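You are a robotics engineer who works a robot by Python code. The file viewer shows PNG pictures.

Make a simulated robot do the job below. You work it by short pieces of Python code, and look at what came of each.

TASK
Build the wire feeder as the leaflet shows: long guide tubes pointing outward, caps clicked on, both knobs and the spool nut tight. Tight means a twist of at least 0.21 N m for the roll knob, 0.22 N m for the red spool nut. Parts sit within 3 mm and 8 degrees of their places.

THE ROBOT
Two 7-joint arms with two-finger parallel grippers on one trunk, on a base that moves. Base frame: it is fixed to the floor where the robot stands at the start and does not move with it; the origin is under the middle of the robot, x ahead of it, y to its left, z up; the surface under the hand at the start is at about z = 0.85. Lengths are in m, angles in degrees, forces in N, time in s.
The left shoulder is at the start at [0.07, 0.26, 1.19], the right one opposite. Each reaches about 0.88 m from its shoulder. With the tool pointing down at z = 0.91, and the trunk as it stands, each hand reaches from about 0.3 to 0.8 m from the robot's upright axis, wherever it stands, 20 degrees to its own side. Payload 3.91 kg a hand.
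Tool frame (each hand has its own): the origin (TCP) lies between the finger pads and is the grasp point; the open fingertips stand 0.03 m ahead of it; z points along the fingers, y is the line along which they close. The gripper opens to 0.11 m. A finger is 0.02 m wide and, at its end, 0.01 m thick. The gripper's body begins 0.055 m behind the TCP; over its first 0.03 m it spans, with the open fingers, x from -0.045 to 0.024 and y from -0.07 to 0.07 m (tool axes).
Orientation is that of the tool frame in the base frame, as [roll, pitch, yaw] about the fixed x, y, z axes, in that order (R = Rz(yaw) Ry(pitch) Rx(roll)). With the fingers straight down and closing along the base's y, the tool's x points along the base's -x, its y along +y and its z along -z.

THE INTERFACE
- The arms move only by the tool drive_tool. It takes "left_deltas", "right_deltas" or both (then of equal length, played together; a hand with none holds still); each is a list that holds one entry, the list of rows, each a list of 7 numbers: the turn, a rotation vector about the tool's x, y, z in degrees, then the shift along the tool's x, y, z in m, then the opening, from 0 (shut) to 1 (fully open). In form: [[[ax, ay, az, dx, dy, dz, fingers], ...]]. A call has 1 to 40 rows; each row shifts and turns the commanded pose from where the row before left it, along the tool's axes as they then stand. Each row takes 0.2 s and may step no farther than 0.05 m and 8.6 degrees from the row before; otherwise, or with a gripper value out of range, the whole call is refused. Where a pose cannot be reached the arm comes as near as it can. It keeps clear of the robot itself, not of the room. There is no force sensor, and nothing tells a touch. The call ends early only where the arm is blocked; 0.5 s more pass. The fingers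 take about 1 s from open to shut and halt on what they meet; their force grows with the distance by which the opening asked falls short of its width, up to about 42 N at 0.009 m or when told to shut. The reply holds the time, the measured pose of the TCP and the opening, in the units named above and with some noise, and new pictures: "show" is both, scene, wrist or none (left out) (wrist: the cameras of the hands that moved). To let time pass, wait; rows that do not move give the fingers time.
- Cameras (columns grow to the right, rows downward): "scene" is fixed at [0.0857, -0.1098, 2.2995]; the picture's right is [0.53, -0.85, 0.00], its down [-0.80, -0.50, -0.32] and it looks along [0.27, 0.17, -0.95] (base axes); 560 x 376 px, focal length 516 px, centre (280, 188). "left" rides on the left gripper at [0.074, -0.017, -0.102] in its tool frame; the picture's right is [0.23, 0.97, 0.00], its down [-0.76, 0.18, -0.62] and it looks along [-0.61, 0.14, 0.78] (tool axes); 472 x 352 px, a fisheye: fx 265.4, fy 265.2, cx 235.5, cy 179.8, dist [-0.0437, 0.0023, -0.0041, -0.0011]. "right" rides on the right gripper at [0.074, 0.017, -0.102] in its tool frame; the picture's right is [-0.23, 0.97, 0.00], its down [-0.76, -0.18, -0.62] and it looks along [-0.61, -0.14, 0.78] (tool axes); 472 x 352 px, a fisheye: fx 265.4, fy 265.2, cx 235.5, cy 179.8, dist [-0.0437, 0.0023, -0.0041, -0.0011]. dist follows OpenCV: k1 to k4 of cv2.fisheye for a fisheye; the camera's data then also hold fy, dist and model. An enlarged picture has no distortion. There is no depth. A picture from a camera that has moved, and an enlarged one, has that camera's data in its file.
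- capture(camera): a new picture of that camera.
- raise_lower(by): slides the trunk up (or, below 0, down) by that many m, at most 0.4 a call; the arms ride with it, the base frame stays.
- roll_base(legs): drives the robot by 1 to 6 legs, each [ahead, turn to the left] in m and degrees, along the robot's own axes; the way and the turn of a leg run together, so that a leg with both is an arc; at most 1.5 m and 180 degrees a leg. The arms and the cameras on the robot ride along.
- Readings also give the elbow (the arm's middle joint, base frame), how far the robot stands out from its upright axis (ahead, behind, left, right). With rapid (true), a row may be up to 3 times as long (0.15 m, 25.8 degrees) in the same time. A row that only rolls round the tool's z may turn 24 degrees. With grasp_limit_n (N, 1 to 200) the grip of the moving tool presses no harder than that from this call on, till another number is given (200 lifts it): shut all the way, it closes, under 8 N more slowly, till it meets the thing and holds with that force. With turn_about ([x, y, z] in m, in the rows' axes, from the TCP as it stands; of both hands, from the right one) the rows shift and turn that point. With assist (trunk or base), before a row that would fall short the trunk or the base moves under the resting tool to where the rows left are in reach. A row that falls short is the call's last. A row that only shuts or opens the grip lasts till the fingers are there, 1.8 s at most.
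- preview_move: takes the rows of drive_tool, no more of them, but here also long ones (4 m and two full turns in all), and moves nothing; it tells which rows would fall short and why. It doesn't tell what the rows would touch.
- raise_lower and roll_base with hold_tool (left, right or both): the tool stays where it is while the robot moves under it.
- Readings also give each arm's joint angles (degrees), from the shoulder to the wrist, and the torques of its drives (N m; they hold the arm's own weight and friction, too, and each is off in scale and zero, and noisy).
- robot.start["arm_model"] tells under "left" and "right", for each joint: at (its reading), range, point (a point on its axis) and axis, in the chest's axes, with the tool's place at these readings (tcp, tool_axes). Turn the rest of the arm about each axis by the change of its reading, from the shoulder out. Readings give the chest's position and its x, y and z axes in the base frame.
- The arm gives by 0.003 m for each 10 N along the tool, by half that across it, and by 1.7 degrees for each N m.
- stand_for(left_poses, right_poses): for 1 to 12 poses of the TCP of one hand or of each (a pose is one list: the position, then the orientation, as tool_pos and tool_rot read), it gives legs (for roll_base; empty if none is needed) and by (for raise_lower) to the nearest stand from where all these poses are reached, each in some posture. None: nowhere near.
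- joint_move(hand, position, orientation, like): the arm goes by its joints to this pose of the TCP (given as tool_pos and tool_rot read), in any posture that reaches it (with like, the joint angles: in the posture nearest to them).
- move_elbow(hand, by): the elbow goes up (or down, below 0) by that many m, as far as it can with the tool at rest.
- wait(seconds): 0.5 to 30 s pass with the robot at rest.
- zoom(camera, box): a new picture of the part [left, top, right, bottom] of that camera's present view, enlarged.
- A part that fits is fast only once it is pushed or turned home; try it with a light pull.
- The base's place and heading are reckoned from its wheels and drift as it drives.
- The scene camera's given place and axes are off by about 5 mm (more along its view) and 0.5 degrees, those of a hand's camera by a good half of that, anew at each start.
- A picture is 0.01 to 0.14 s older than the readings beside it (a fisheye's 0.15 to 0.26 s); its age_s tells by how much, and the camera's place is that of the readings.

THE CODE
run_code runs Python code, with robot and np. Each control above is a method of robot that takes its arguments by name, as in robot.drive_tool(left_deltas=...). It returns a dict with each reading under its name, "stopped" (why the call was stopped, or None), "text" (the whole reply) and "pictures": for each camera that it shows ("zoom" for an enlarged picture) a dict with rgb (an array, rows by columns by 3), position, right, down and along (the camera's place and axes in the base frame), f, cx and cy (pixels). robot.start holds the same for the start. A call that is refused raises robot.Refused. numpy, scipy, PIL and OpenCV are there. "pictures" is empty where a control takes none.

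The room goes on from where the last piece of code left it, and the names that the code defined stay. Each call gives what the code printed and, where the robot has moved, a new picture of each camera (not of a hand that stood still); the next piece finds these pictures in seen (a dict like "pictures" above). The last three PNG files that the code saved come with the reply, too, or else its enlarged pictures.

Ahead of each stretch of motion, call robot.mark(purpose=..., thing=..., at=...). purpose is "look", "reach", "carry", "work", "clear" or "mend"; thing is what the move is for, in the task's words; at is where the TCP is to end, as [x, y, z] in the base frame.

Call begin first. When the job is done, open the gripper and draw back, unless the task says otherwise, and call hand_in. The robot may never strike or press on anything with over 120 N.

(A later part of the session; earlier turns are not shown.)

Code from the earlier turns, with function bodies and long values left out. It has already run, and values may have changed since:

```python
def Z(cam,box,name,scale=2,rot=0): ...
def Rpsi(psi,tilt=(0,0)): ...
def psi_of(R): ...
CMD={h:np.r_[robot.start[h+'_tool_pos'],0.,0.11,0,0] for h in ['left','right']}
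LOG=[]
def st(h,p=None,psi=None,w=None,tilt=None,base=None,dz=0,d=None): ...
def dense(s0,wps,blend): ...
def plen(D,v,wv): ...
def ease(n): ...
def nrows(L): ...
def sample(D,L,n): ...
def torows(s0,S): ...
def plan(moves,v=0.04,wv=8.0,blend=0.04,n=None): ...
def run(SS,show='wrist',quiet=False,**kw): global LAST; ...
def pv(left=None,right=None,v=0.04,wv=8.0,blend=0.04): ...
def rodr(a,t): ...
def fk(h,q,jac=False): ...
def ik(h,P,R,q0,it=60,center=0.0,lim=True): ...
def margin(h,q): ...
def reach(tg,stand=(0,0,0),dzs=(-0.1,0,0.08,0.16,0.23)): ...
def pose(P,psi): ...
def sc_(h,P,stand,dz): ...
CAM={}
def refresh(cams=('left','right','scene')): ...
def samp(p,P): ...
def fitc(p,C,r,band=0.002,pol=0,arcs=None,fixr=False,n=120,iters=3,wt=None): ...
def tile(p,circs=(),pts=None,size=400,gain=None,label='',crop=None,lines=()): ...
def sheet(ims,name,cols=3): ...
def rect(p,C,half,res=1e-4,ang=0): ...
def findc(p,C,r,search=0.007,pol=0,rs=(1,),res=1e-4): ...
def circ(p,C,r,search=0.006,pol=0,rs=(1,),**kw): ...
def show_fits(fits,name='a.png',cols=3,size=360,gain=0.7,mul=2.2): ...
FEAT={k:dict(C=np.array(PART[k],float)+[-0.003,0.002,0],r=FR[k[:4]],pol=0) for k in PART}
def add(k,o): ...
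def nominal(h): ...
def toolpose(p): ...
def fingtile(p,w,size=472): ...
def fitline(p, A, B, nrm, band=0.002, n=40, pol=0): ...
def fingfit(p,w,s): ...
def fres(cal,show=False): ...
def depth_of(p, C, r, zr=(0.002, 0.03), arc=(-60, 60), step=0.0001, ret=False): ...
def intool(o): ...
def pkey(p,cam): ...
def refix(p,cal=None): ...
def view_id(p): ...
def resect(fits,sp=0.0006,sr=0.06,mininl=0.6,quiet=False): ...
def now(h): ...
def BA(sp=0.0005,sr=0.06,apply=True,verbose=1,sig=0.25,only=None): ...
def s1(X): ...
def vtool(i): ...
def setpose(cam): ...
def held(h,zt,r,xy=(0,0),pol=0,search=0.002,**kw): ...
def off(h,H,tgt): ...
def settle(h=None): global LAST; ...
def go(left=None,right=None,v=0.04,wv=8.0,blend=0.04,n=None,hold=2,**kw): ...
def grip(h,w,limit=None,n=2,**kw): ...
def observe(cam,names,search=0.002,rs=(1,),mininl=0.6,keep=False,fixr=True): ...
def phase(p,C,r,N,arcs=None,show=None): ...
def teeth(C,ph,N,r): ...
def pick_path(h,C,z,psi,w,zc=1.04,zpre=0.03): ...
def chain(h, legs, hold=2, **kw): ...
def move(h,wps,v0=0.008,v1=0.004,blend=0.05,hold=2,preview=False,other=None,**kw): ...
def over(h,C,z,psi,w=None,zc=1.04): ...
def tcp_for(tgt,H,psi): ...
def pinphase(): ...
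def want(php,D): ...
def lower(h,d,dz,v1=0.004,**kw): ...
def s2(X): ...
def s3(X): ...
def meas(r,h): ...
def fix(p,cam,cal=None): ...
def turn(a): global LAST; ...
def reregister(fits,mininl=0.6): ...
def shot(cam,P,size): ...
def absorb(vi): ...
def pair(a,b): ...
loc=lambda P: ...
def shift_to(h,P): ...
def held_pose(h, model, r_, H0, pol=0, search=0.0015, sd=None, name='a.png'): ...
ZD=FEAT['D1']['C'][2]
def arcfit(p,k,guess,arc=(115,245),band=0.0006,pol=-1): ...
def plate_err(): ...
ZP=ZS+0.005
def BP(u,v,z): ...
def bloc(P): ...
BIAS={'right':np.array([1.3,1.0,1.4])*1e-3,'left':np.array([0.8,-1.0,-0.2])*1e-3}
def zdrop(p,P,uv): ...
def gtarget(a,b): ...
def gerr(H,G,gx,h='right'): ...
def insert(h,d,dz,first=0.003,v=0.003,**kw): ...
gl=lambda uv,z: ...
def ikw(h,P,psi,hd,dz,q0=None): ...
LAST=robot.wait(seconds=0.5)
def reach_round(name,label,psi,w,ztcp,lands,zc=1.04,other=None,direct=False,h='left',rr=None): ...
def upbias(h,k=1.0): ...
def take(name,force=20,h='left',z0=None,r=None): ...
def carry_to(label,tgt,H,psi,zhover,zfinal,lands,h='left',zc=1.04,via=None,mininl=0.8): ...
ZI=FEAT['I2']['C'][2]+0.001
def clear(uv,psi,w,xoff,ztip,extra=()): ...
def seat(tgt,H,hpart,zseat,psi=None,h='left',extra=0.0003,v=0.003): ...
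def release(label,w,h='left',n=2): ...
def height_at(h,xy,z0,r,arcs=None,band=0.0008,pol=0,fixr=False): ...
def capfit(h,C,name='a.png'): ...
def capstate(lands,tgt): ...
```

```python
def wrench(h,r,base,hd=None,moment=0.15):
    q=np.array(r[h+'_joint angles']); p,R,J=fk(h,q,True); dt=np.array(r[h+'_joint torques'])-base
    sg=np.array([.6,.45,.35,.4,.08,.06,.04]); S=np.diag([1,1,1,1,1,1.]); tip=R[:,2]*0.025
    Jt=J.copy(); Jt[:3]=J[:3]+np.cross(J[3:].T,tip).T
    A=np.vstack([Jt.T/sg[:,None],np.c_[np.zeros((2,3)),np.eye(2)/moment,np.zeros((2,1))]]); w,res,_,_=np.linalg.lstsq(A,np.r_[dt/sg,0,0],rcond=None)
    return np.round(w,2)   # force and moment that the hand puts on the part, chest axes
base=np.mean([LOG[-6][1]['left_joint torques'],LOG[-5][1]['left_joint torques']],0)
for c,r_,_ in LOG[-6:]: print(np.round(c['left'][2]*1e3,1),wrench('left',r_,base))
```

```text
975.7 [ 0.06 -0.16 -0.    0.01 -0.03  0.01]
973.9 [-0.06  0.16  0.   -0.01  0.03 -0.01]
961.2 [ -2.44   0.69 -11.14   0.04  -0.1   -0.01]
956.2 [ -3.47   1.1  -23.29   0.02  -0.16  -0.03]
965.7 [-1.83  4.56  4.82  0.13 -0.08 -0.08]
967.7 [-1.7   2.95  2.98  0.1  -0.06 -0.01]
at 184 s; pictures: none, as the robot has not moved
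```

```python
robot.mark(purpose='mend',thing='red cap',at=[float(FEAT['I2']['C'][0]),float(FEAT['I2']['C'][1]),0.963])
s=st('left',d=[0.00045,-0.00055],dz=-0.002)
r=go(left=[s,st('left',base=s,dz=0.9562-s[2])],n=5,blend=0.001); print(wrench('left',r,base))
capstate(['D2','I1','g1','g2'],FEAT['I2']['C'])
robot.mark(purpose='work',thing='red cap',at=[float(FEAT['I2']['C'][0]),float(FEAT['I2']['C'][1]),0.963])
r=go(left=[st('left',dz=0.0093)],n=4); print(wrench('left',r,base))
capstate(['D2','I1','g1','g2'],FEAT['I2']['C'])
```

```text
left n 7 pos [0.4381 0.0526 0.9619] err mm [ 2.1 -1.8  5.7] rot err [-0.2  -0.2  -0.24] psi -60.0 w 0.017 
   q [85.8, -6.8, -114.8, 88.4, -65.5, -3.7, 115.7] tq [21.37, -1.75, 2.66, -0.32, -0.15, 0.12, 0.0]
[ -1.02  -0.   -21.71   0.03  -0.08  -0.01]
resect {'I1': 0.02, 'g1': 0.01, 'g2': 0.02} d [-0.01 -0.01 -0.02] [ 1.1  -2.43  1.04]
   tool [438.92  51.3  962.94] - cmd [ 2.91 -3.05  6.74] rot [-0.19 -0.11 -0.39]
cap rim [-0.05  0.17 20.27] 1.0 foot [ 0.08  0.15 31.77] 1.0
   rim z by hand 942.67 z if on the axis 943.77
   foot z by hand 931.17 z if on the axis 932.21
left n 6 pos [0.4382 0.0527 0.9619] err mm [ 2.2 -1.7 -3.6] rot err [ 0.1  -0.1  -0.24] psi -60.0 w 0.017 
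   q [85.8, -6.6, -114.6, 88.8, -65.7, -3.7, 115.9] tq [32.77, -1.66, 7.1, -0.64, -1.05, 0.18, -0.03]
[-0.73  3.06  5.22  0.07 -0.04 -0.05]
resect {'D2': 0.03, 'I1': 0.02, 'g1': 0.01, 'g2': 0.01} d [-0.02  0.01  0.05] [ 0.1  -2.05 -0.07]
   tool [438.95  51.3  962.99] - cmd [ 2.95 -3.05 -2.51] rot [-0.09 -0.11 -0.29]
cap rim [-0.04  0.16 20.27] 0.972972972972973 foot [ 0.08  0.15 31.77] 1.0
   rim z by hand 942.72 z if on the axis 943.85
   foot z by hand 931.22 z if on the axis 932.28
at 187 s; pictures: scene, left, b.png
```

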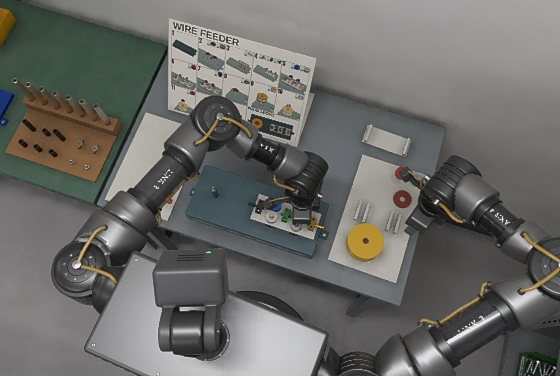

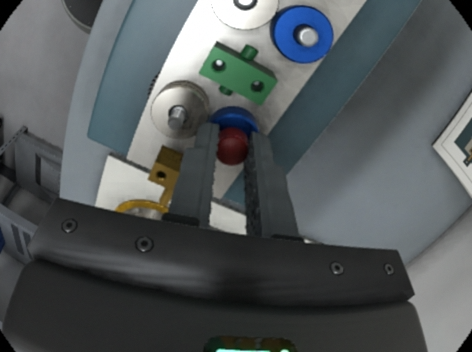

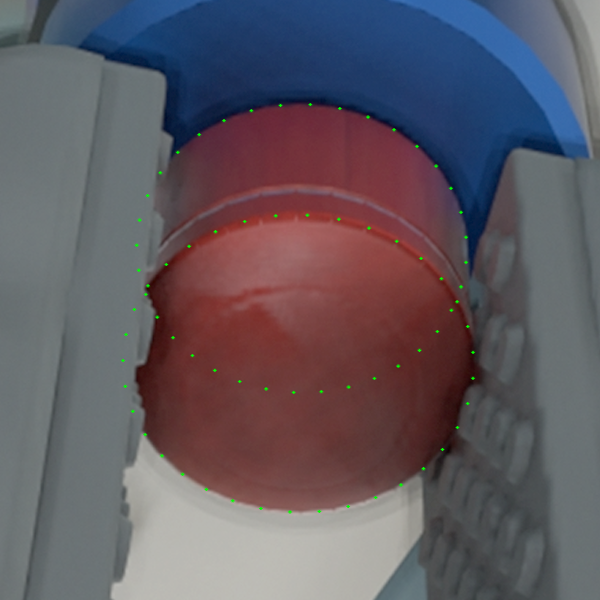

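```python
release('red cap',0.028,n=3)
f1=observe('left',['D2','I1','g1','g2'],0.004); t,Rt=resect(f1,sp=0.0015,mininl=0.7)
C=np.r_[FEAT['I2']['C'][:2],0.9438]; p=shot('left',C-[0,0,0.005],0.016)
o=fitc(p,C,0.009,0.0008,arcs=[(80,280)],pol=-1,wt=[1,-0.5,-0.5]); print('free r',o['C']*1e3,o['r'],o['inl'],FEAT['I2']['C']*1e3)
a,b=capfit('left',C,'b.png'); CAP2=(a,b); print(a['C']*1e3,b['C']*1e3)
BB=np.array([2.6,-2.9,-0.6])*1e-3; BIAS['left']=np.array([1.2,-2.4,-1.4])*1e-3
t=reach_round('capB','second red cap',-70,0.034,0.857+0.0328,['knobA','knobB'])
```

```text
left n 3 pos [0.4376 0.055  0.9656] err mm [1.6 0.6 0.1] rot err [ 0.1  -0.1  -0.24] psi -60.0 w 0.0279 
   q [86.0, -6.6, -114.5, 88.9, -65.8, -3.6, 115.9] tq [31.6, -2.61, 7.05, -0.98, -0.09, 0.03, 0.01]
resect {'D2': 0.01, 'I1': 0.01, 'g1': 0.02, 'g2': 0.02} d [-0.01  0.    0.  ] [-0.49 -2.38 -0.83]
   tool [438.75  52.25 964.78] - cmd [ 2.74 -2.1  -0.72] rot [ 0.04 -0.02 -0.36]
free r [438.6779  51.9296 943.8   ] 0.008959308604504711 1.0 [438.6894  51.8623 939.4771]
cap rim [-0.19 -0.24 20.98] 1.0 foot [-0.32 -0.18 32.48] 1.0
[438.6245  51.9451 943.8   ] [438.7373  51.8572 932.3   ]
left n 19 pos [0.2843 0.4067 0.8895] err mm [ 0.5  0.3 -1.7] rot err [ 0.2  -0.1  -0.34] psi -70.0 w 0.0338 
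   q [77.4, 51.5, -124.5, 117.0, -51.7, -25.7, 69.2] tq [22.94, 0.38, 5.16, 2.35, -0.04, -0.04, 0.02]
capB [0.2851 0.4047 0.8689] r 8.99 inl 0.58
knobA [0.4863 0.4743 0.8826] r 4.30 inl 0.65
knobB [0.2453 0.4485 0.8826] r 4.31 inl 0.69
Traceback (most recent call last):
  File "code108", line 8, in <module>
    t=reach_round('capB','second red cap',-70,0.034,0.857+0.0328,['knobA','knobB'])
  File "code82", line 11, in reach_round
    f1=observe(h,[name]+lands,0.004); show_fits(f1,'a.png',cols=6,size=200); t,Rt=resect(f1,sp=0.001,mininl=0.7)
                                                                                  ~~~~~~^^^^^^^^^^^^^^^^^^^^^^^^
  File "code28", line 22, in resect
    p=next(iter(fits.values()))['p']; cam=p['cam']; pos0,R0_=p['raw0']; k=CAL[cam]
      ~~~~^^^^^^^^^^^^^^^^^^^^^
StopIteration
at 191 s; pictures: scene, left, b.png, a.png
```

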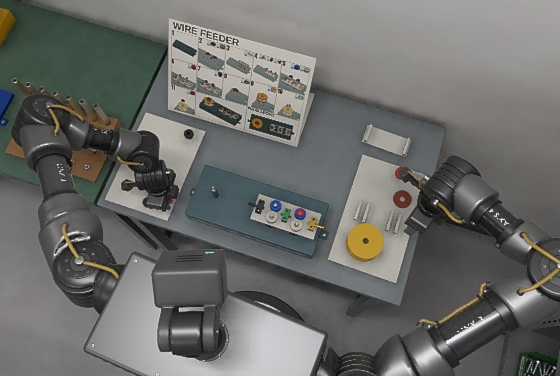

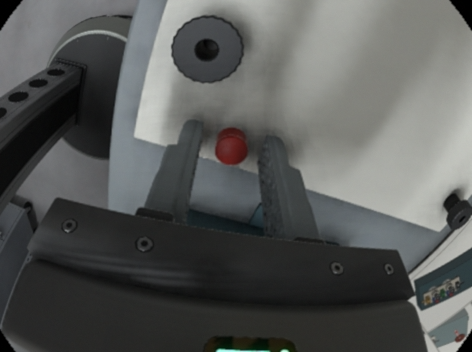

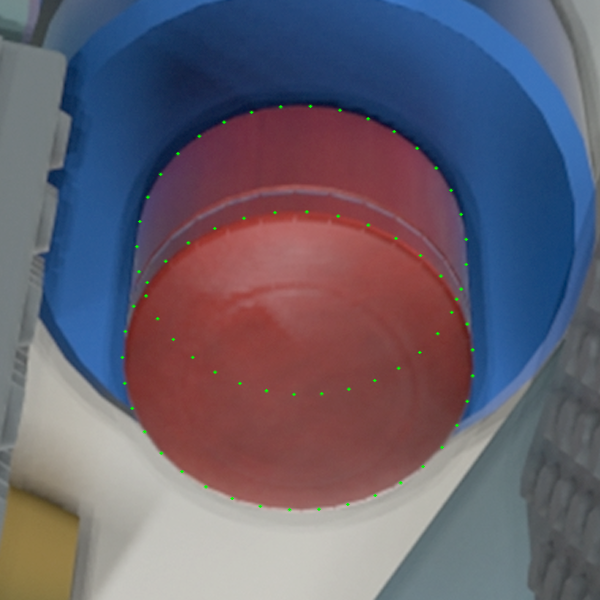

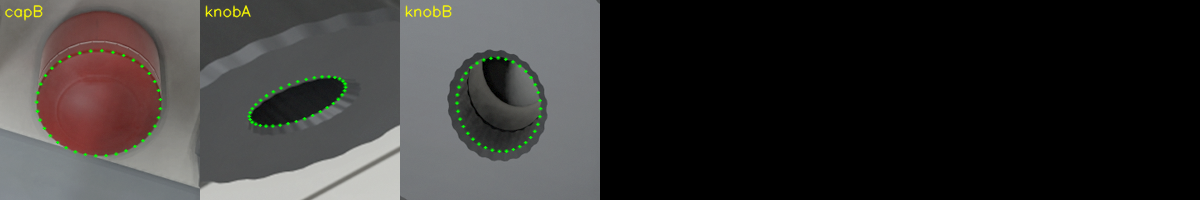

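```python
f1=observe('left',['knobA','knobB'],0.004); t,Rt=resect(f1,sp=0.001,mininl=0.6)
C=FEAT['capB']['C']; p=shot('left',C-[0,0,0.005],0.016)
o=fitc(p,C,0.009,0.0012,arcs=[(80,280)],pol=-1,wt=[1,-0.5,-0.5]); cam=np.array(p['position']); Ct=cam+(o['C']-cam)*0.00896/o['r']; print(o['r'],o['inl'],Ct*1e3,Rt.inv().apply(Ct-t)*1e3,intool(o)*1e3)
zt=0.6*Rt.inv().apply(Ct-t)[2]+0.4*(t[2]-0.8696)
BM=t-CMD['left'][:3]
r=grip('left',0.0,40,n=3); t,Rt=now('left')
a,b=capfit('left',t+Rt.apply([0.0,0,zt]),'b.png')
HELD=(intool(a)+intool(b)-[0,0,0.0115])/2; BIAS['left']=BB.copy()
d=carry_to('second red cap',FEAT['I1']['C'],HELD,-70,ZI+HELD[2]+0.0118+0.003,ZP+0.014+HELD[2]+0.012,['D1','D2','g1','g2','k1','k2'])
```

```text
resect {'knobA': 0.01, 'knobB': 0.01} d [-0.01  0.02  0.03] [ 0.29 -1.73 -0.95]
   tool [285.1  403.66 889.63] - cmd [ 1.31 -2.74 -1.57] rot [ 0.12 -0.1  -0.39]
0.008969479749631866 1.0 [285.0382 403.5689 869.0603] [-0.0333 -0.0452 20.5725] [-0.113  -0.0295 20.7005]
left n 3 pos [0.283  0.4062 0.8907] err mm [-0.8 -0.2 -0.5] rot err [ 0.2  -0.1  -0.34] psi -70.0 w 0.0166 
   q [77.4, 51.6, -124.5, 117.2, -51.8, -25.8, 69.3] tq [21.87, -0.08, 4.75, 2.16, -0.09, 0.08, 0.01]
cap rim [ 0.51 -0.06 20.36] 0.972972972972973 foot [ 0.29  0.03 31.86] 1.0
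left n 18 pos [0.4197 0.1242 0.9741] err mm [ 0.5 -0.1 -2.1] rot err [ 0.2  -0.1  -0.34] psi -70.0 w 0.0166 
   q [87.6, 4.3, -114.3, 101.3, -66.3, -6.9, 106.4] tq [31.23, -2.25, 7.15, -0.15, 0.02, -0.06, 0.02]
D1 [0.3888 0.1163 0.9436] r 2.97 inl 0.85
D2 [0.4057 0.0468 0.9436] r 2.96 inl 0.95
g1 [0.4031 0.0834 0.9365] r 2.86 inl 1.00
g2 [0.4279 0.0878 0.9365] r 2.86 inl 0.35
k1 [0.3847 0.1567 0.9365] r 2.86 inl 0.42
k2 [0.4067 0.1622 0.9365] r 2.86 inl 0.73
resect {'D1': 0.02, 'D2': 0.01, 'g1': 0.02} d [-0.02  0.   -0.02] [-0.14 -2.03  0.74]
   tool [421.46 121.74 975.14] - cmd [ 2.26 -2.58 -1.1 ] rot [ 0.04 -0.16 -0.34]
part [421.31 122.05 954.78] to go [ 0.33 -0.26]
at 196 s; pictures: scene, left, b.png, a.png
```

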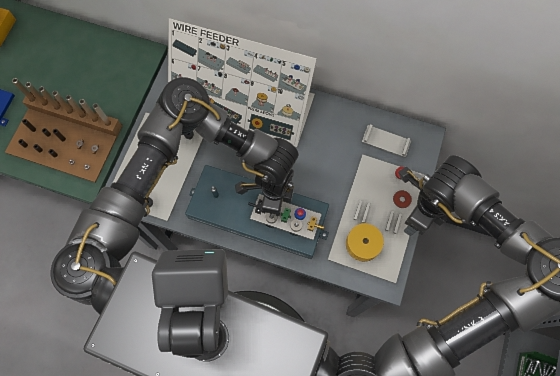

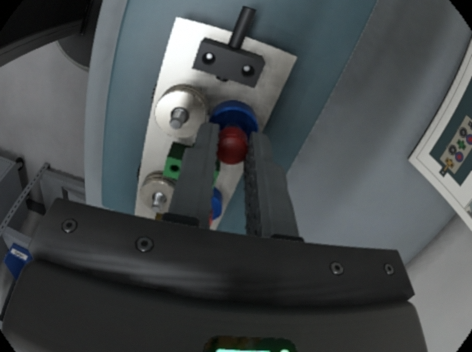

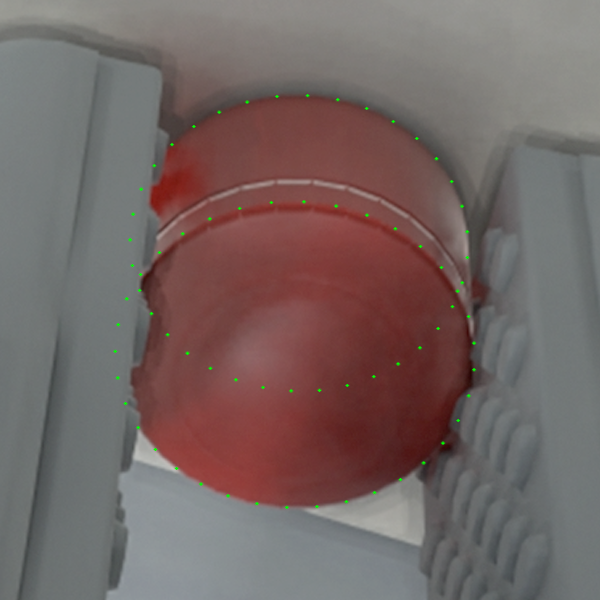

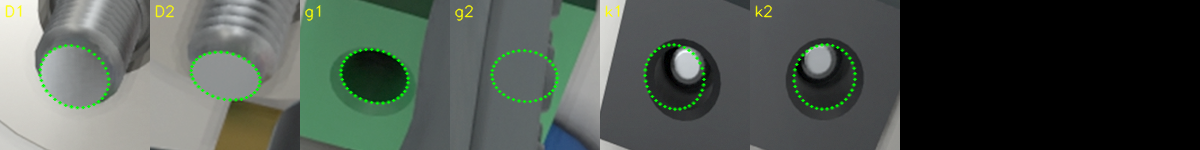

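```python
base=np.array(LAST['left_joint torques'])
robot.mark(purpose='work',thing='second red cap',at=[float(FEAT['I1']['C'][0]),float(FEAT['I1']['C'][1]),0.9642])
s=st('left',d=d*1.3,dz=-0.002)
r=go(left=[s,st('left',base=s,dz=0.9545-s[2])],n=8,blend=0.001); print(wrench('left',r,base))
capstate(['D1','D2','g1'],FEAT['I1']['C'])
```

```text
left n 10 pos [0.4193 0.1243 0.9633] err mm [-0.3  0.3  8.8] rot err [-0.2   0.   -0.34] psi -70.0 w 0.0166 
   q [86.7, 3.8, -115.8, 99.6, -64.7, -7.4, 105.3] tq [18.38, -2.43, 2.22, -1.3, 1.17, -0.3, -0.02]
[  1.02  -4.01 -31.74  -0.06   0.06  -0.03]
resect {'g1': 0.0} d [-0.01 -0.    0.  ] [ 0.49 -0.97  0.89]
   tool [421.6  122.2  965.14] - cmd [ 1.97 -1.77 10.64] rot [-0.13 -0.09 -0.32]
cap rim [ 0.46 -0.05 20.36] 1.0 foot [ 0.28  0.01 31.86] 1.0
   rim z by hand 944.78 z if on the axis 943.53
   foot z by hand 933.28 z if on the axis 932.27
at 198 s; pictures: scene, left, b.png
```

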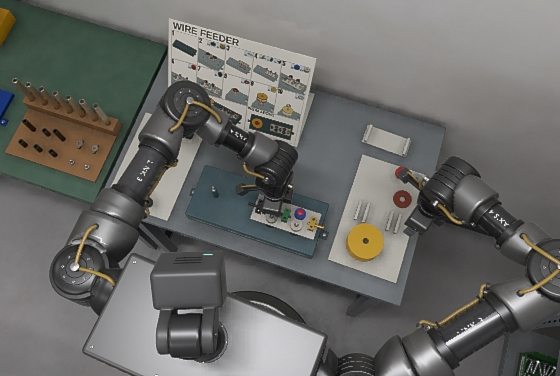

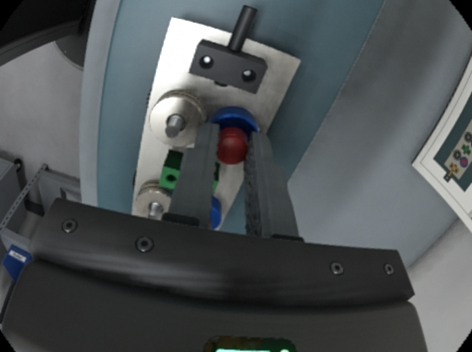

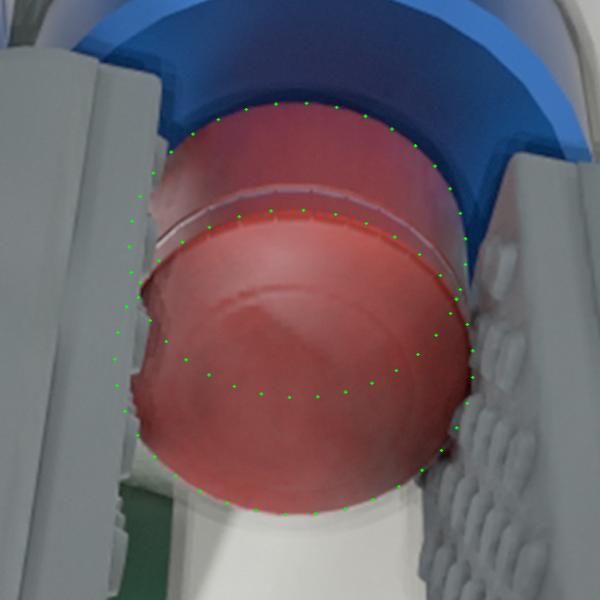

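```python
def poseD(lands=('D1','D2','g1'),name='a.png'):
    f1=observe('left',list(lands),0.003); show_fits(f1,name,cols=6,size=200); return resect(f1,sp=0.0015,mininl=0.5)
t0,_=poseD(name='c.png')
r=go(left=[st('left',dz=t0[2]+0.0025-CMD['left'][2])],n=4); print(wrench('left',r,base))
t1,_=poseD(); print('moved',(t1-t0)*1e3)
t,Rt=now('left'); a,b=capfit('left',t+Rt.apply(HELD),'b.png'); print(a['C']*1e3,b['C']*1e3,FEAT['I1']['C']*1e3)
```

```text
D1 [0.3887 0.114  0.9436] r 2.97 inl 0.59
D2 [0.4056 0.0436 0.9436] r 2.96 inl 0.40
g1 [0.4031 0.0807 0.9365] r 2.86 inl 1.00
resect {'D1': 0.02, 'g1': 0.02} d [ 0.   -0.    0.02] [ 0.58 -1.73  0.06]
   tool [421.72 121.48 964.3 ] - cmd [ 2.09 -2.5   9.8 ] rot [-0.13 -0.08 -0.34]
left n 6 pos [0.4195 0.1243 0.9632] err mm [-0.1  0.3 -3.6] rot err [ 0.2  -0.1  -0.34] psi -70.0 w 0.0166 
   q [86.7, 3.9, -115.6, 100.1, -64.9, -7.5, 105.6] tq [34.88, -1.98, 8.33, -0.87, -0.07, -0.17, -0.02]
[ 1.24  0.39  6.87 -0.02  0.12 -0.04]
D1 [0.3877 0.1156 0.9436] r 2.97 inl 0.74
D2 [0.4047 0.0458 0.9436] r 2.96 inl 0.44
g1 [0.4021 0.0825 0.9365] r 2.86 inl 1.00
resect {'D1': 0.01, 'g1': 0.01} d [-0. -0.  0.] [ 0.98 -1.9  -0.13]
   tool [421.87 121.38 964.01] - cmd [ 2.25 -2.59 -2.79] rot [ 0.11 -0.06 -0.32]
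moved [ 0.1589 -0.0924 -0.2904]
cap rim [ 0.37 -0.05 20.36] 1.0 foot [ 0.23  0.04 31.86] 1.0
[421.6642 121.6812 943.6503] [421.7823 121.5585 932.1503] [421.6442 121.7886 939.6087]
at 200 s; pictures: scene, c.png, a.png, b.png
```

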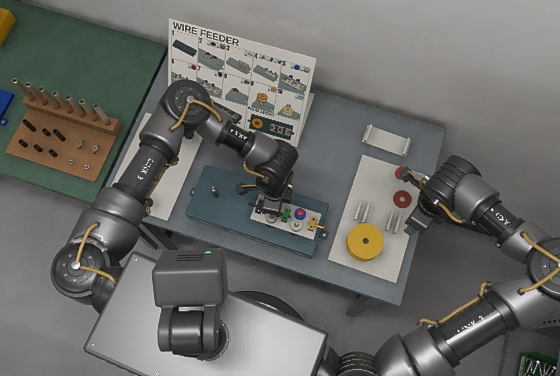

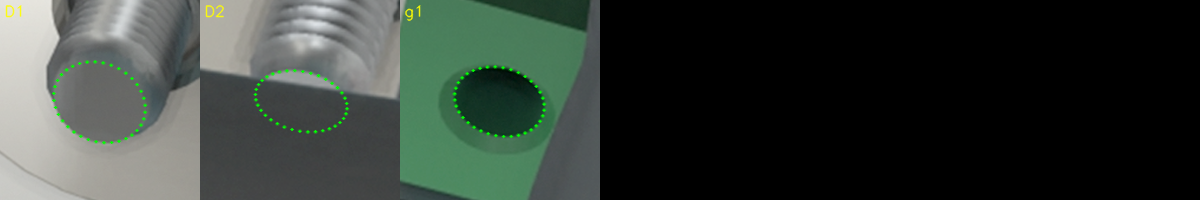

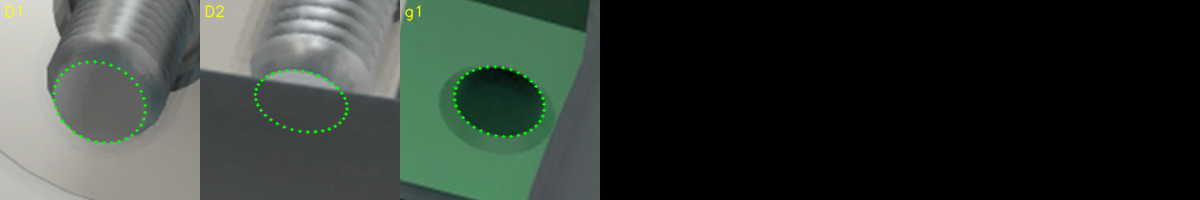

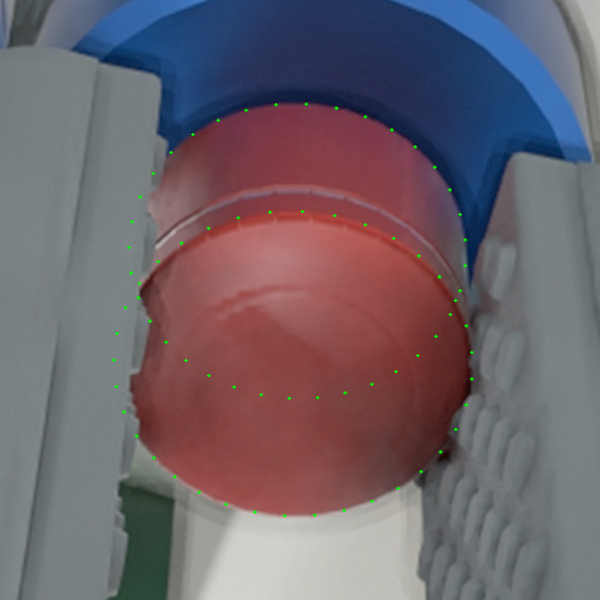

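```python
release('second red cap',0.028,n=3)
BB=np.array([2.4,-2.7,-0.8])*1e-3; BIAS['left']=np.array([1.4,-2.7,-1.6])*1e-3
C=FEAT['knobA']['C']; robot.mark(purpose='reach',thing='roll knob',at=[float(C[0]),float(C[1]),0.905])
P_=np.r_[C[:2],0.925]-BIAS['left']; s=CMD['left']
r=move('left',[st('left',[s[0],s[1],1.04]),st('left',[0.40,0.30,1.04],-55,0.046),st('left',[P_[0],P_[1],0.99],-40,0.046),st('left',P_,-40,0.046)],v1=0.008)
f1=observe('left',['knobA','knobB'],0.004); show_fits(f1,'a.png',cols=6,size=200); t,Rt=resect(f1,sp=0.001,mininl=0.6)
p=shot('left',C-[0,0,0.012],0.03); sheet([tile(p,[(f1['knobA']['C'],0.0043)],size=900,gain=0.45)],'b.png',1)
for r_ in (0.016,0.0155,0.010,0.011): print(r_,depth_of(p,C,r_,zr=(-0.002,0.03),arc=(-30,30)))
```

```text
left n 3 pos [0.4201 0.1243 0.9666] err mm [ 0.5  0.3 -0.2] rot err [ 0.2  -0.1  -0.34] psi -70.0 w 0.0278 
   q [86.9, 3.9, -115.5, 100.2, -65.0, -7.3, 105.6] tq [30.7, -2.18, 7.01, -0.26, -0.06, 0.0, 0.02]
left n 17 pos [0.4807 0.4758 0.9247] err mm [-2.1  0.4 -1.9] rot err [ 0.2   0.1  -0.34] psi -40.0 w 0.0459 
   q [84.8, 37.9, -121.1, 75.6, -55.8, 4.2, 80.5] tq [32.2, -1.5, 6.08, -2.13, 0.01, 0.11, -0.01]
knobA [0.4826 0.4758 0.8826] r 4.30 inl 1.00
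resect {'knobA': 0.01} d [-0.03 -0.01 -0.01] [ 1.01 -2.74  1.2 ]
   tool [482.69 473.51 925.87] - cmd [-0.11 -1.83 -0.73] rot [ 0.22  0.12 -0.35]
0.016 [(np.float64(8.6), 3.2), (np.float64(7.2), 2.3), (np.float64(6.3), 1.8), (np.float64(11.0), 1.3)]
0.0155 [(np.float64(9.9), 3.2), (np.float64(8.5), 2.3), (np.float64(7.5), 1.9), (np.float64(12.3), 1.4)]
0.01 [(np.float64(23.5), 6.7), (np.float64(21.9), 2.9), (np.float64(27.8), 1.5), (np.float64(24.6), 1.2)]
0.011 [(np.float64(20.9), 5.5), (np.float64(19.4), 2.6), (np.float64(25.1), 1.4), (np.float64(24.6), 1.4)]
at 205 s; pictures: scene, left, a.png, b.png
```

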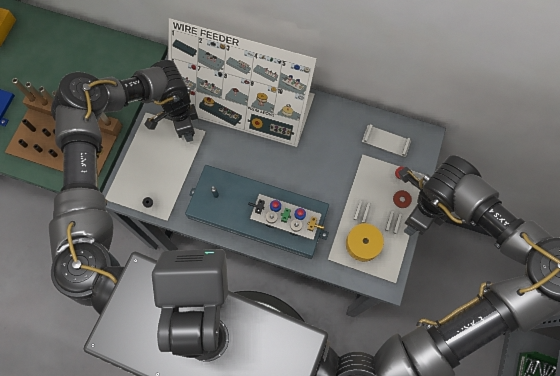

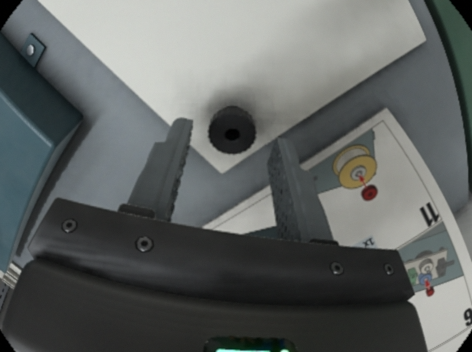

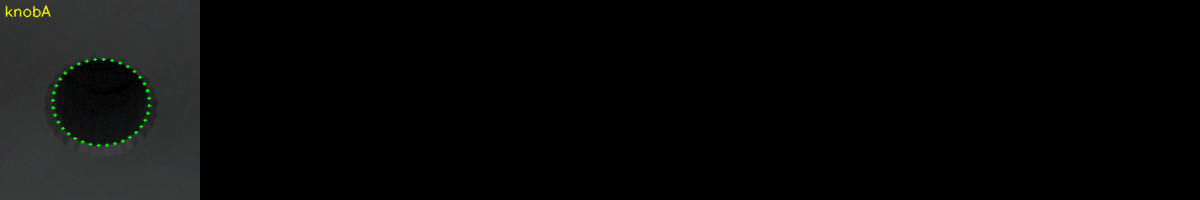

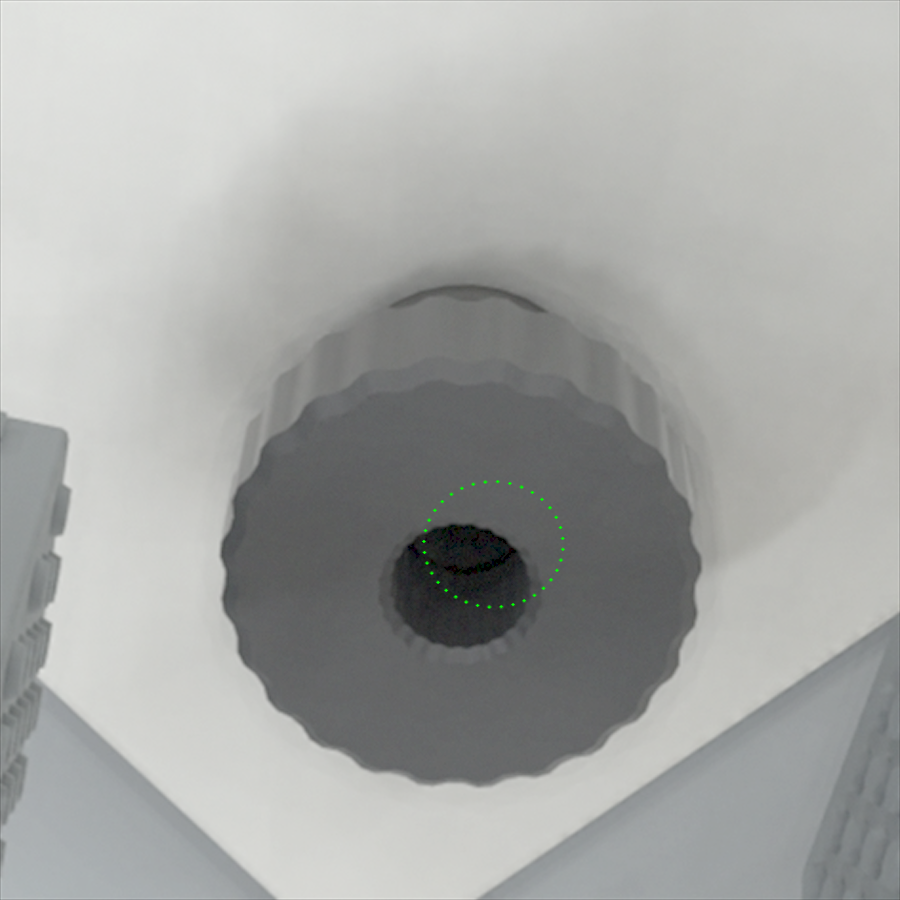

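```python
p=shot('left',C,0.009); o=fitc(p,C,0.0043,0.0003); t,Rt=now('left'); cam=np.array(p['position']); print(o['r'],o['inl'])
Cr=cam+(o['C']-cam)*FEAT['knobA']['r']/o['r']; T1=Rt.inv().apply(Cr-t); dr=o['C']-cam; Cz=cam+dr*((t[2]-(0.925-C[2]))-cam[2])/dr[2]; T2=Rt.inv().apply(Cz-t); print(T1*1e3,T2*1e3)
Tk=(T1+T2)/2; d=Rt.apply(Tk-[0,0,0.0222])
r=lower('left',d[:2],d[2])
o=held('left',0.0222,0.0043); print(o['T']*1e3,o['r'],o['inl'])
```

```text
0.0043503902656926805 0.9833333333333333
[-0.9786  0.3125 41.6929] [-1.3314  0.3826 42.3504]
left n 6 pos [0.4832 0.4754 0.905 ] err mm [-0.7  0.5 -1.8] rot err [ 0.2   0.1  -0.34] psi -40.0 w 0.0459 
   q [82.2, 36.5, -121.0, 72.5, -54.1, 4.2, 79.4] tq [33.76, -0.41, 5.96, -1.6, -0.09, -0.03, 0.04]
[-0.1034 -0.4081 22.2011] 0.004339883491931309 0.9416666666666667
at 206 s; pictures: scene, left, 830_zoom.png, 833_zoom.png
```

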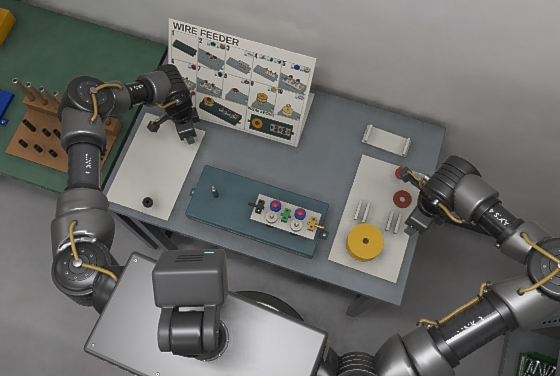

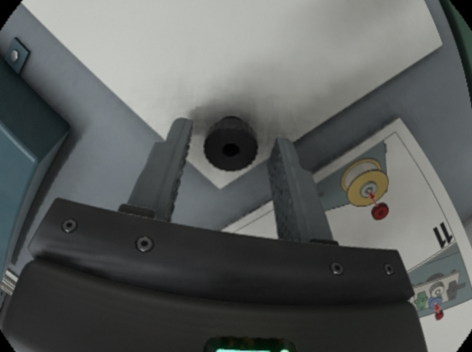

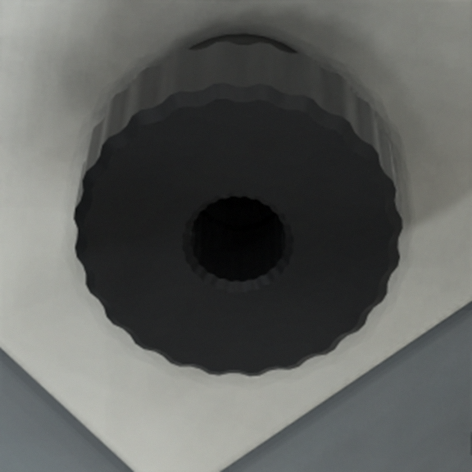

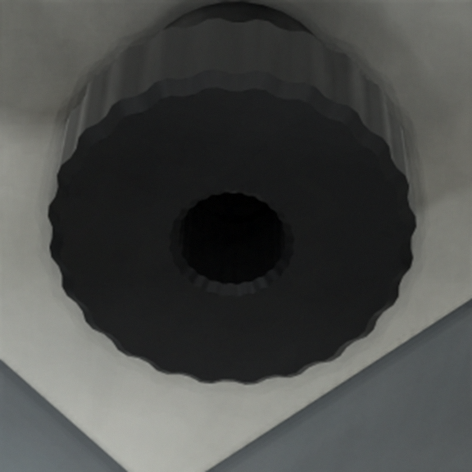

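```python
r=grip('left',0.0,16,n=3)
o=held('left',0.0219,0.00432); HELD=o['T']; print(HELD*1e3,o['r'],o['inl'])
BIAS['left']=BB.copy(); HK=0.0253
d=carry_to('roll knob',FEAT['D2']['C'],HELD,-18,ZD+HELD[2]+HK+0.004,ZP+0.014+HELD[2]+HK,['D1','g1','g2','k1','k2','b1','b2'],zc=1.05,mininl=0.7)
o=held('left',0.0219,0.00432); print(o['T']*1e3,o['r'],o['inl']); Z('left',[160,50,310,200],'c.png')
```

```text
left n 3 pos [0.4832 0.4758 0.905 ] err mm [-0.7  0.9 -1.8] rot err [ 0.2   0.1  -0.34] psi -40.0 w 0.0286 
   q [82.2, 36.5, -121.0, 72.3, -54.2, 4.3, 79.2] tq [32.7, -1.12, 5.79, -1.82, -0.09, 0.03, 0.01]
[ 0.6752  0.0342 21.9021] 0.004325800246055195 1.0
left n 21 pos [0.4049 0.047  0.9944] err mm [ 1.   0.7 -1.2] rot err [ 0.1   0.2  -0.24] psi -18.0 w 0.0286 
   q [89.0, -6.5, -111.3, 98.4, -69.0, -3.9, 166.4] tq [30.17, -1.67, 7.39, -0.27, -0.07, -0.02, 0.03]
D1 [0.3878 0.1155 0.9436] r 2.97 inl 1.00
g1 [0.4022 0.0827 0.9365] r 2.86 inl 0.94
g2 [0.4234 0.0878 0.9365] r 2.86 inl 1.00
k1 [0.3845 0.1563 0.9365] r 2.86 inl 1.00
k2 [0.4057 0.1615 0.9365] r 2.86 inl 1.00
b1 [0.4199 0.0082 0.9365] r 2.86 inl 0.38
b2 [0.445  0.0149 0.9365] r 2.86 inl 0.33
resect {'D1': 0.03, 'g1': 0.03, 'g2': 0.04, 'k1': 0.04, 'k2': 0.03} d [ 0.05  0.01 -0.09] [ 0.46 -2.16  0.96]
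   tool [406.33  44.2  995.  ] - cmd [ 2.42 -2.13 -0.58] rot [ 0.12  0.09 -0.06]
part [405.65  44.41 973.1 ] to go [ 0.02 -0.53]
[ 0.6598  0.0292 21.9009] 0.004327143815323968 1.0
at 212 s; pictures: scene, left, a.png, c.png
```

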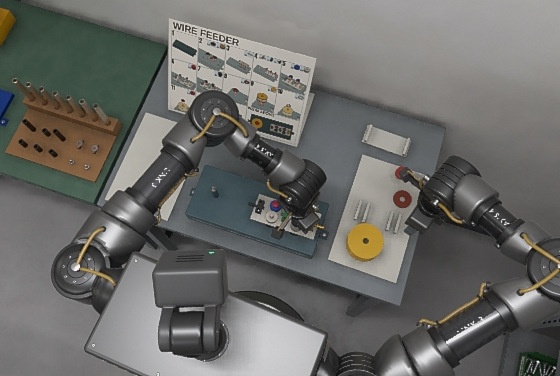

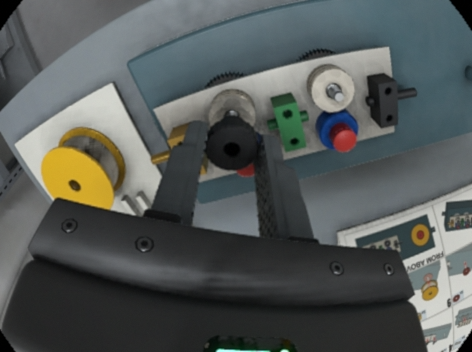

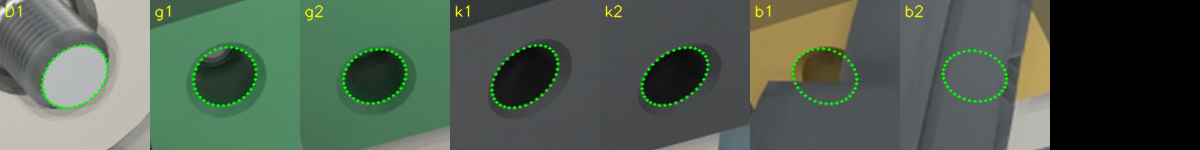

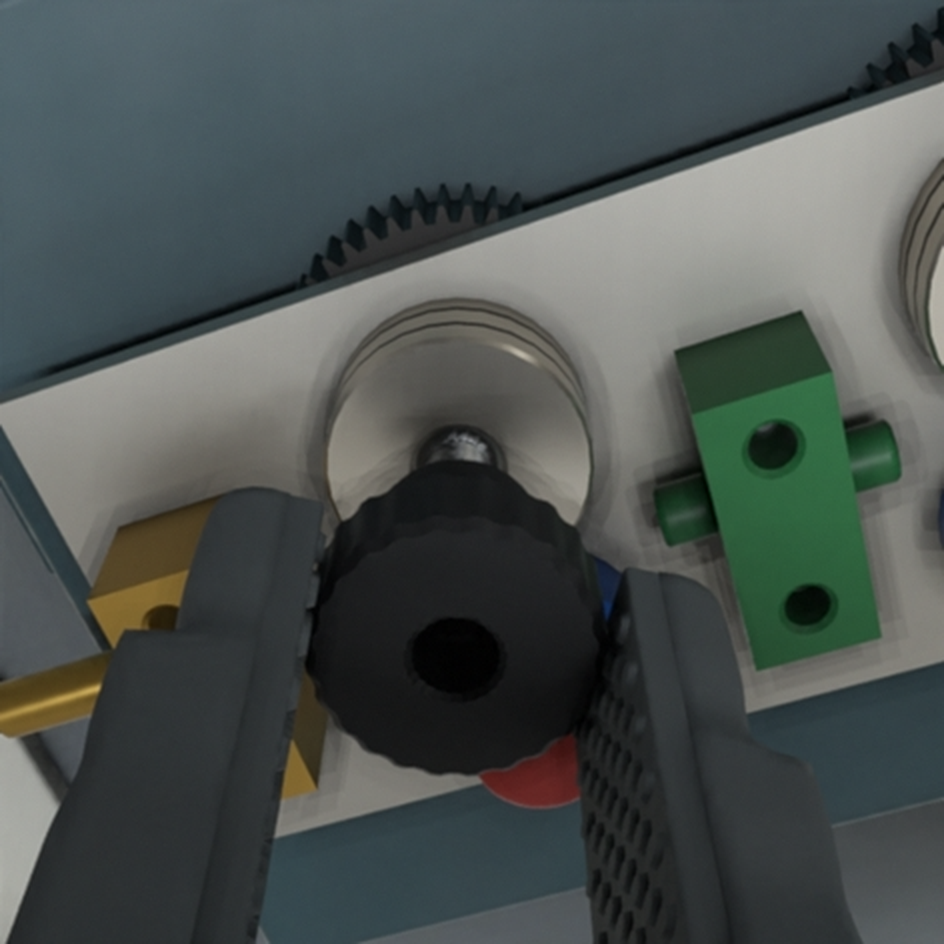

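```python
base=np.array(LAST['left_joint torques']); B0=now('left')[0]-CMD['left'][:3]
def kstate(tgt,lands,H=None,show=True,mininl=0.7):
    H=HELD if H is None else H
    f1=observe('left',lands,0.0035); t,Rt=resect(f1,sp=0.0015,mininl=mininl)
    o=held('left',H[2],0.00432,xy=H[:2]); cam=np.array(o['p']['position']); dr=o['C']-cam; dr/=-dr[2]; k=np.dot((tgt[:2]-o['C'][:2]),dr[:2])/np.dot(dr[:2],dr[:2]); P=o['C']+k*dr
    print('   knob in tool',np.round(o['T']*1e3,2),'off axis',np.round((o['C']-tgt)[:2]*1e3,2),'foot z by hand %.2f'%((o['C'][2]-HK)*1e3),'if on axis %.2f'%((P[2]-HK)*1e3),'wrench',wrench('left',LAST,base))
    if show: show_fits({**f1,'knob':o},'a.png',cols=8,size=150)
    return t,Rt,o
r=insert('left',d*1.2,-0.0082,v=0.002)
KL=['D1','g1','g2','k1','k2']
_=kstate(FEAT['D2']['C'],KL)
```

```text
left n 5 pos [0.4046 0.045  0.9863] err mm [ 0.6 -0.7 -1.1] rot err [ 0.    0.2  -0.24] psi -18.0 w 0.0286 
   q [88.1, -6.7, -111.9, 97.6, -68.6, -4.6, 165.8] tq [30.69, -1.9, 7.37, -0.21, -0.06, 0.03, 0.05]
resect {'D1': 0.02, 'g1': 0.02, 'g2': 0.02, 'k1': 0.01, 'k2': 0.01} d [ 0.02  0.   -0.01] [ 0.04 -0.89  0.14]
   tool [406.58  43.71 986.67] - cmd [ 2.64 -1.98 -0.71] rot [ 0.08  0.19 -0.06]
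   knob in tool [ 0.66  0.04 21.9 ] off axis [0.21 0.07] foot z by hand 939.47 if on axis 939.80 wrench [-0.23  0.    0.68  0.01 -0.    0.02]
D1 [0.3886 0.1146 0.9436] r 2.97 inl 1.00
g1 [0.403  0.0816 0.9365] r 2.86 inl 0.90
g2 [0.4243 0.0867 0.9365] r 2.86 inl 1.00
k1 [0.3854 0.1556 0.9365] r 2.86 inl 1.00
k2 [0.4067 0.1608 0.9365] r 2.86 inl 1.00
knob [0.4059 0.0439 0.9648] r 4.33 inl 1.00
at 213 s; pictures: scene, left, a.png
```

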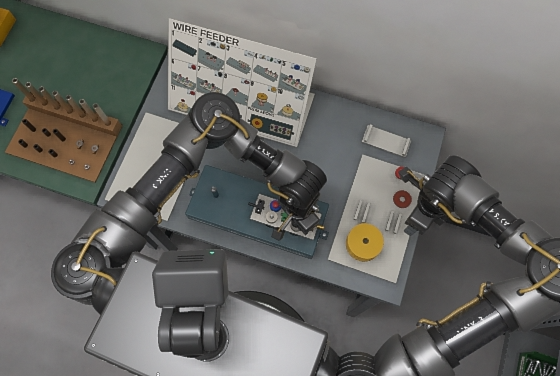

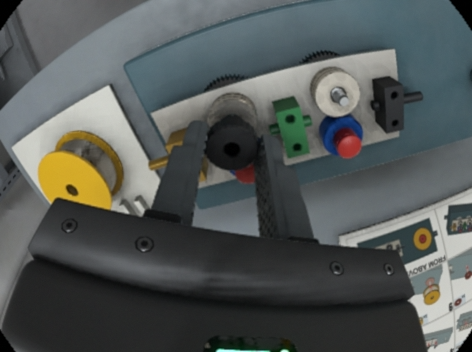

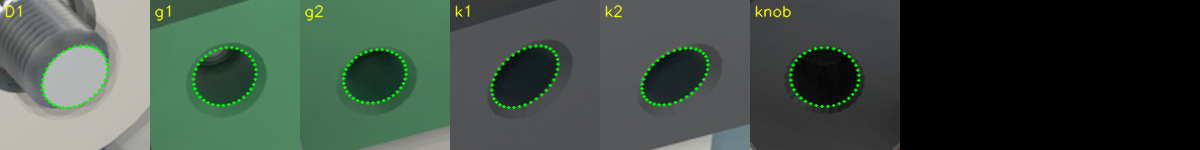

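```python
r=go(left=[st('left',dz=-0.005)],n=3)
_=kstate(FEAT['D2']['C'],KL,show=False)
```

```text
left n 5 pos [0.4042 0.0457 0.9831] err mm [0.2 0.  0.7] rot err [ 0.    0.2  -0.24] psi -18.0 w 0.0286 
   q [87.7, -6.8, -112.1, 97.2, -68.5, -4.8, 165.6] tq [28.68, -2.1, 6.74, -0.28, 0.27, -0.03, 0.02]
resect {'D1': 0.02, 'g1': 0.02, 'g2': 0.02, 'k1': 0.01, 'k2': 0.02} d [ 0.02 -0.01 -0.03] [ 0.97 -2.09  0.37]
   tool [406.47  43.66 983.59] - cmd [ 2.53 -2.04  1.21] rot [ 0.04  0.28 -0.08]
   knob in tool [ 0.76  0.02 21.9 ] off axis [-0.04  0.06] foot z by hand 936.39 if on axis 936.32 wrench [-0.22 -1.14 -4.36 -0.    0.   -0.01]
at 214 s; pictures: scene, left, 862_zoom.png, 863_zoom.png, 864_zoom.png
```

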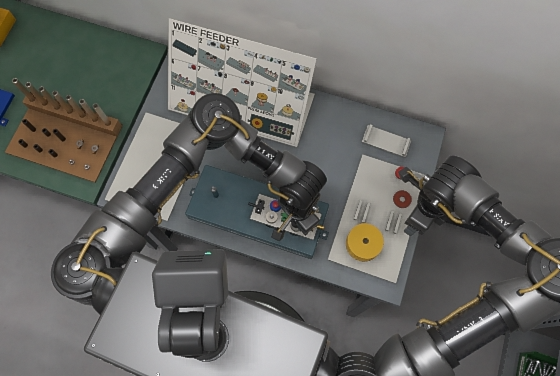

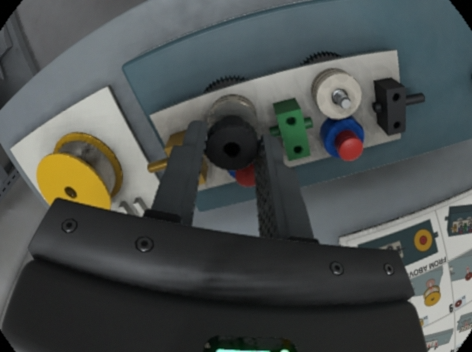

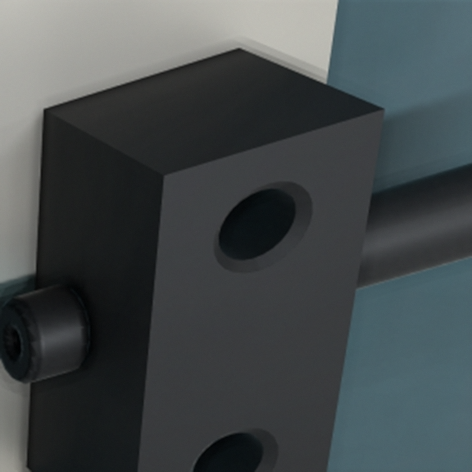

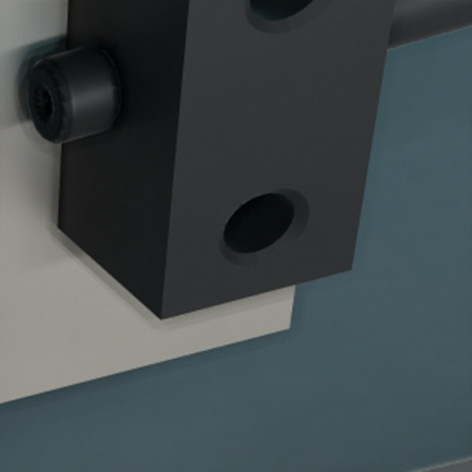

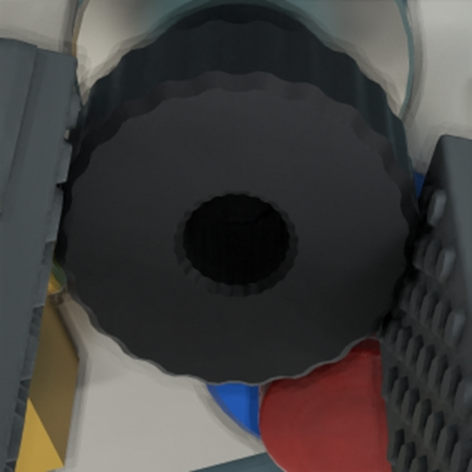

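```python
def spin(h,ang,about=(0,0),dz=0,step=15,hold=2,w=None,**kw):
    # ang>0: clockwise seen from above, about the point `about` of the tool
    global LAST
    n=max(1,int(np.ceil(abs(ang)/step))); wt=np.ones(n)
    if n>=4 and abs(ang)/step<n+1: n+=1; wt=np.r_[0.5,np.ones(n-2),0.5]
    wt=wt/wt.sum(); w=CMD[h][4] if w is None else w; g=float(np.clip(w/0.11,0,1))
    rows=[[0,0,float(ang*x),0,0,float(-dz*x),g] for x in wt]+[[0,0,0,0,0,0,g]]*hold
    if about[0] or about[1]: kw['turn_about']=[float(about[0]),float(about[1]),0.0]
    r=robot.drive_tool(**{h+'_deltas':[rows]},show='wrist',**kw); LAST=r
    s=CMD[h]; A=np.array([about[0],about[1],0]); c=s[:3]+Rpsi(s[3]).apply(A); s[3]-=ang; s[:3]=c-Rpsi(s[3]).apply(A); s[2]+=dz; s[4]=w
    CAM[h]=r['pictures'][h]; p,R=meas(r,h)
    print('psi %.1f'%s[3],'err',np.round((p-s[:3])*1e3,1),'rot err',np.round(np.degrees((Rpsi(s[3]).inv()*R).as_rotvec()),2),'w',r[h+'_width'],'q',r[h+'_joint angles'],'tq',r[h+'_joint torques'],r['stopped'] or '')
    if 'short' in r['text']: print(r['text'])
    LOG.append(({k:CMD[k].copy() for k in CMD},{k:v for k,v in r.items() if k!='pictures'},{}))
    return r
print(robot.preview_move(left_deltas=[[[0,0,15,0,0,0,0]]*22])['text'])
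robot.mark(purpose='work',thing='roll knob',at=[float(FEAT['D2']['C'][0]),float(FEAT['D2']['C'][1]),0.9785])
try: r=spin('left',170,about=(0.00072,0))
except robot.Refused as e: print('refused',e)
_=kstate(FEAT['D2']['C'],KL+['b1','b2'])
```

```text
every row is in reach
psi -188.0 err [ 1.4 -0.1 -0.5] rot err [ 0.    0.4  -0.04] w 0.0286 q [93.6, -10.1, -121.9, 98.7, -57.3, -1.4, -0.4] tq [27.03, -2.1, 6.3, -0.11, 0.52, 0.22, 0.03] 
resect {'D1': 0.04, 'g1': 0.03, 'g2': 0.02, 'k1': 0.04, 'k2': 0.04, 'b1': 0.09, 'b2': 0.09} d [-0.06 -0.   -0.01] [ 2.63 -1.65  0.22]
   tool [404.74  44.04 982.7 ] - cmd [ 2.2  -1.98  0.32] rot [-0.07  0.26 -0.19]
   knob in tool [ 0.79  0.01 21.9 ] off axis [-0.06  0.  ] foot z by hand 935.51 if on axis 935.60 wrench [-1.05 -1.41 -7.97 -0.05  0.11  0.01]
D1 [0.3862 0.1154 0.9436] r 2.97 inl 1.00
g1 [0.4006 0.0825 0.9365] r 2.86 inl 0.90
g2 [0.4219 0.0876 0.9365] r 2.86 inl 0.97
k1 [0.3829 0.1567 0.9365] r 2.86 inl 1.00
k2 [0.4042 0.1618 0.9365] r 2.86 inl 0.97
b1 [0.4184 0.0087 0.9365] r 2.86 inl 0.71
b2 [0.4397 0.0138 0.9365] r 2.86 inl 0.85
knob [0.4056 0.0439 0.9608] r 4.33 inl 0.92
at 217 s; pictures: scene, left, a.png
```

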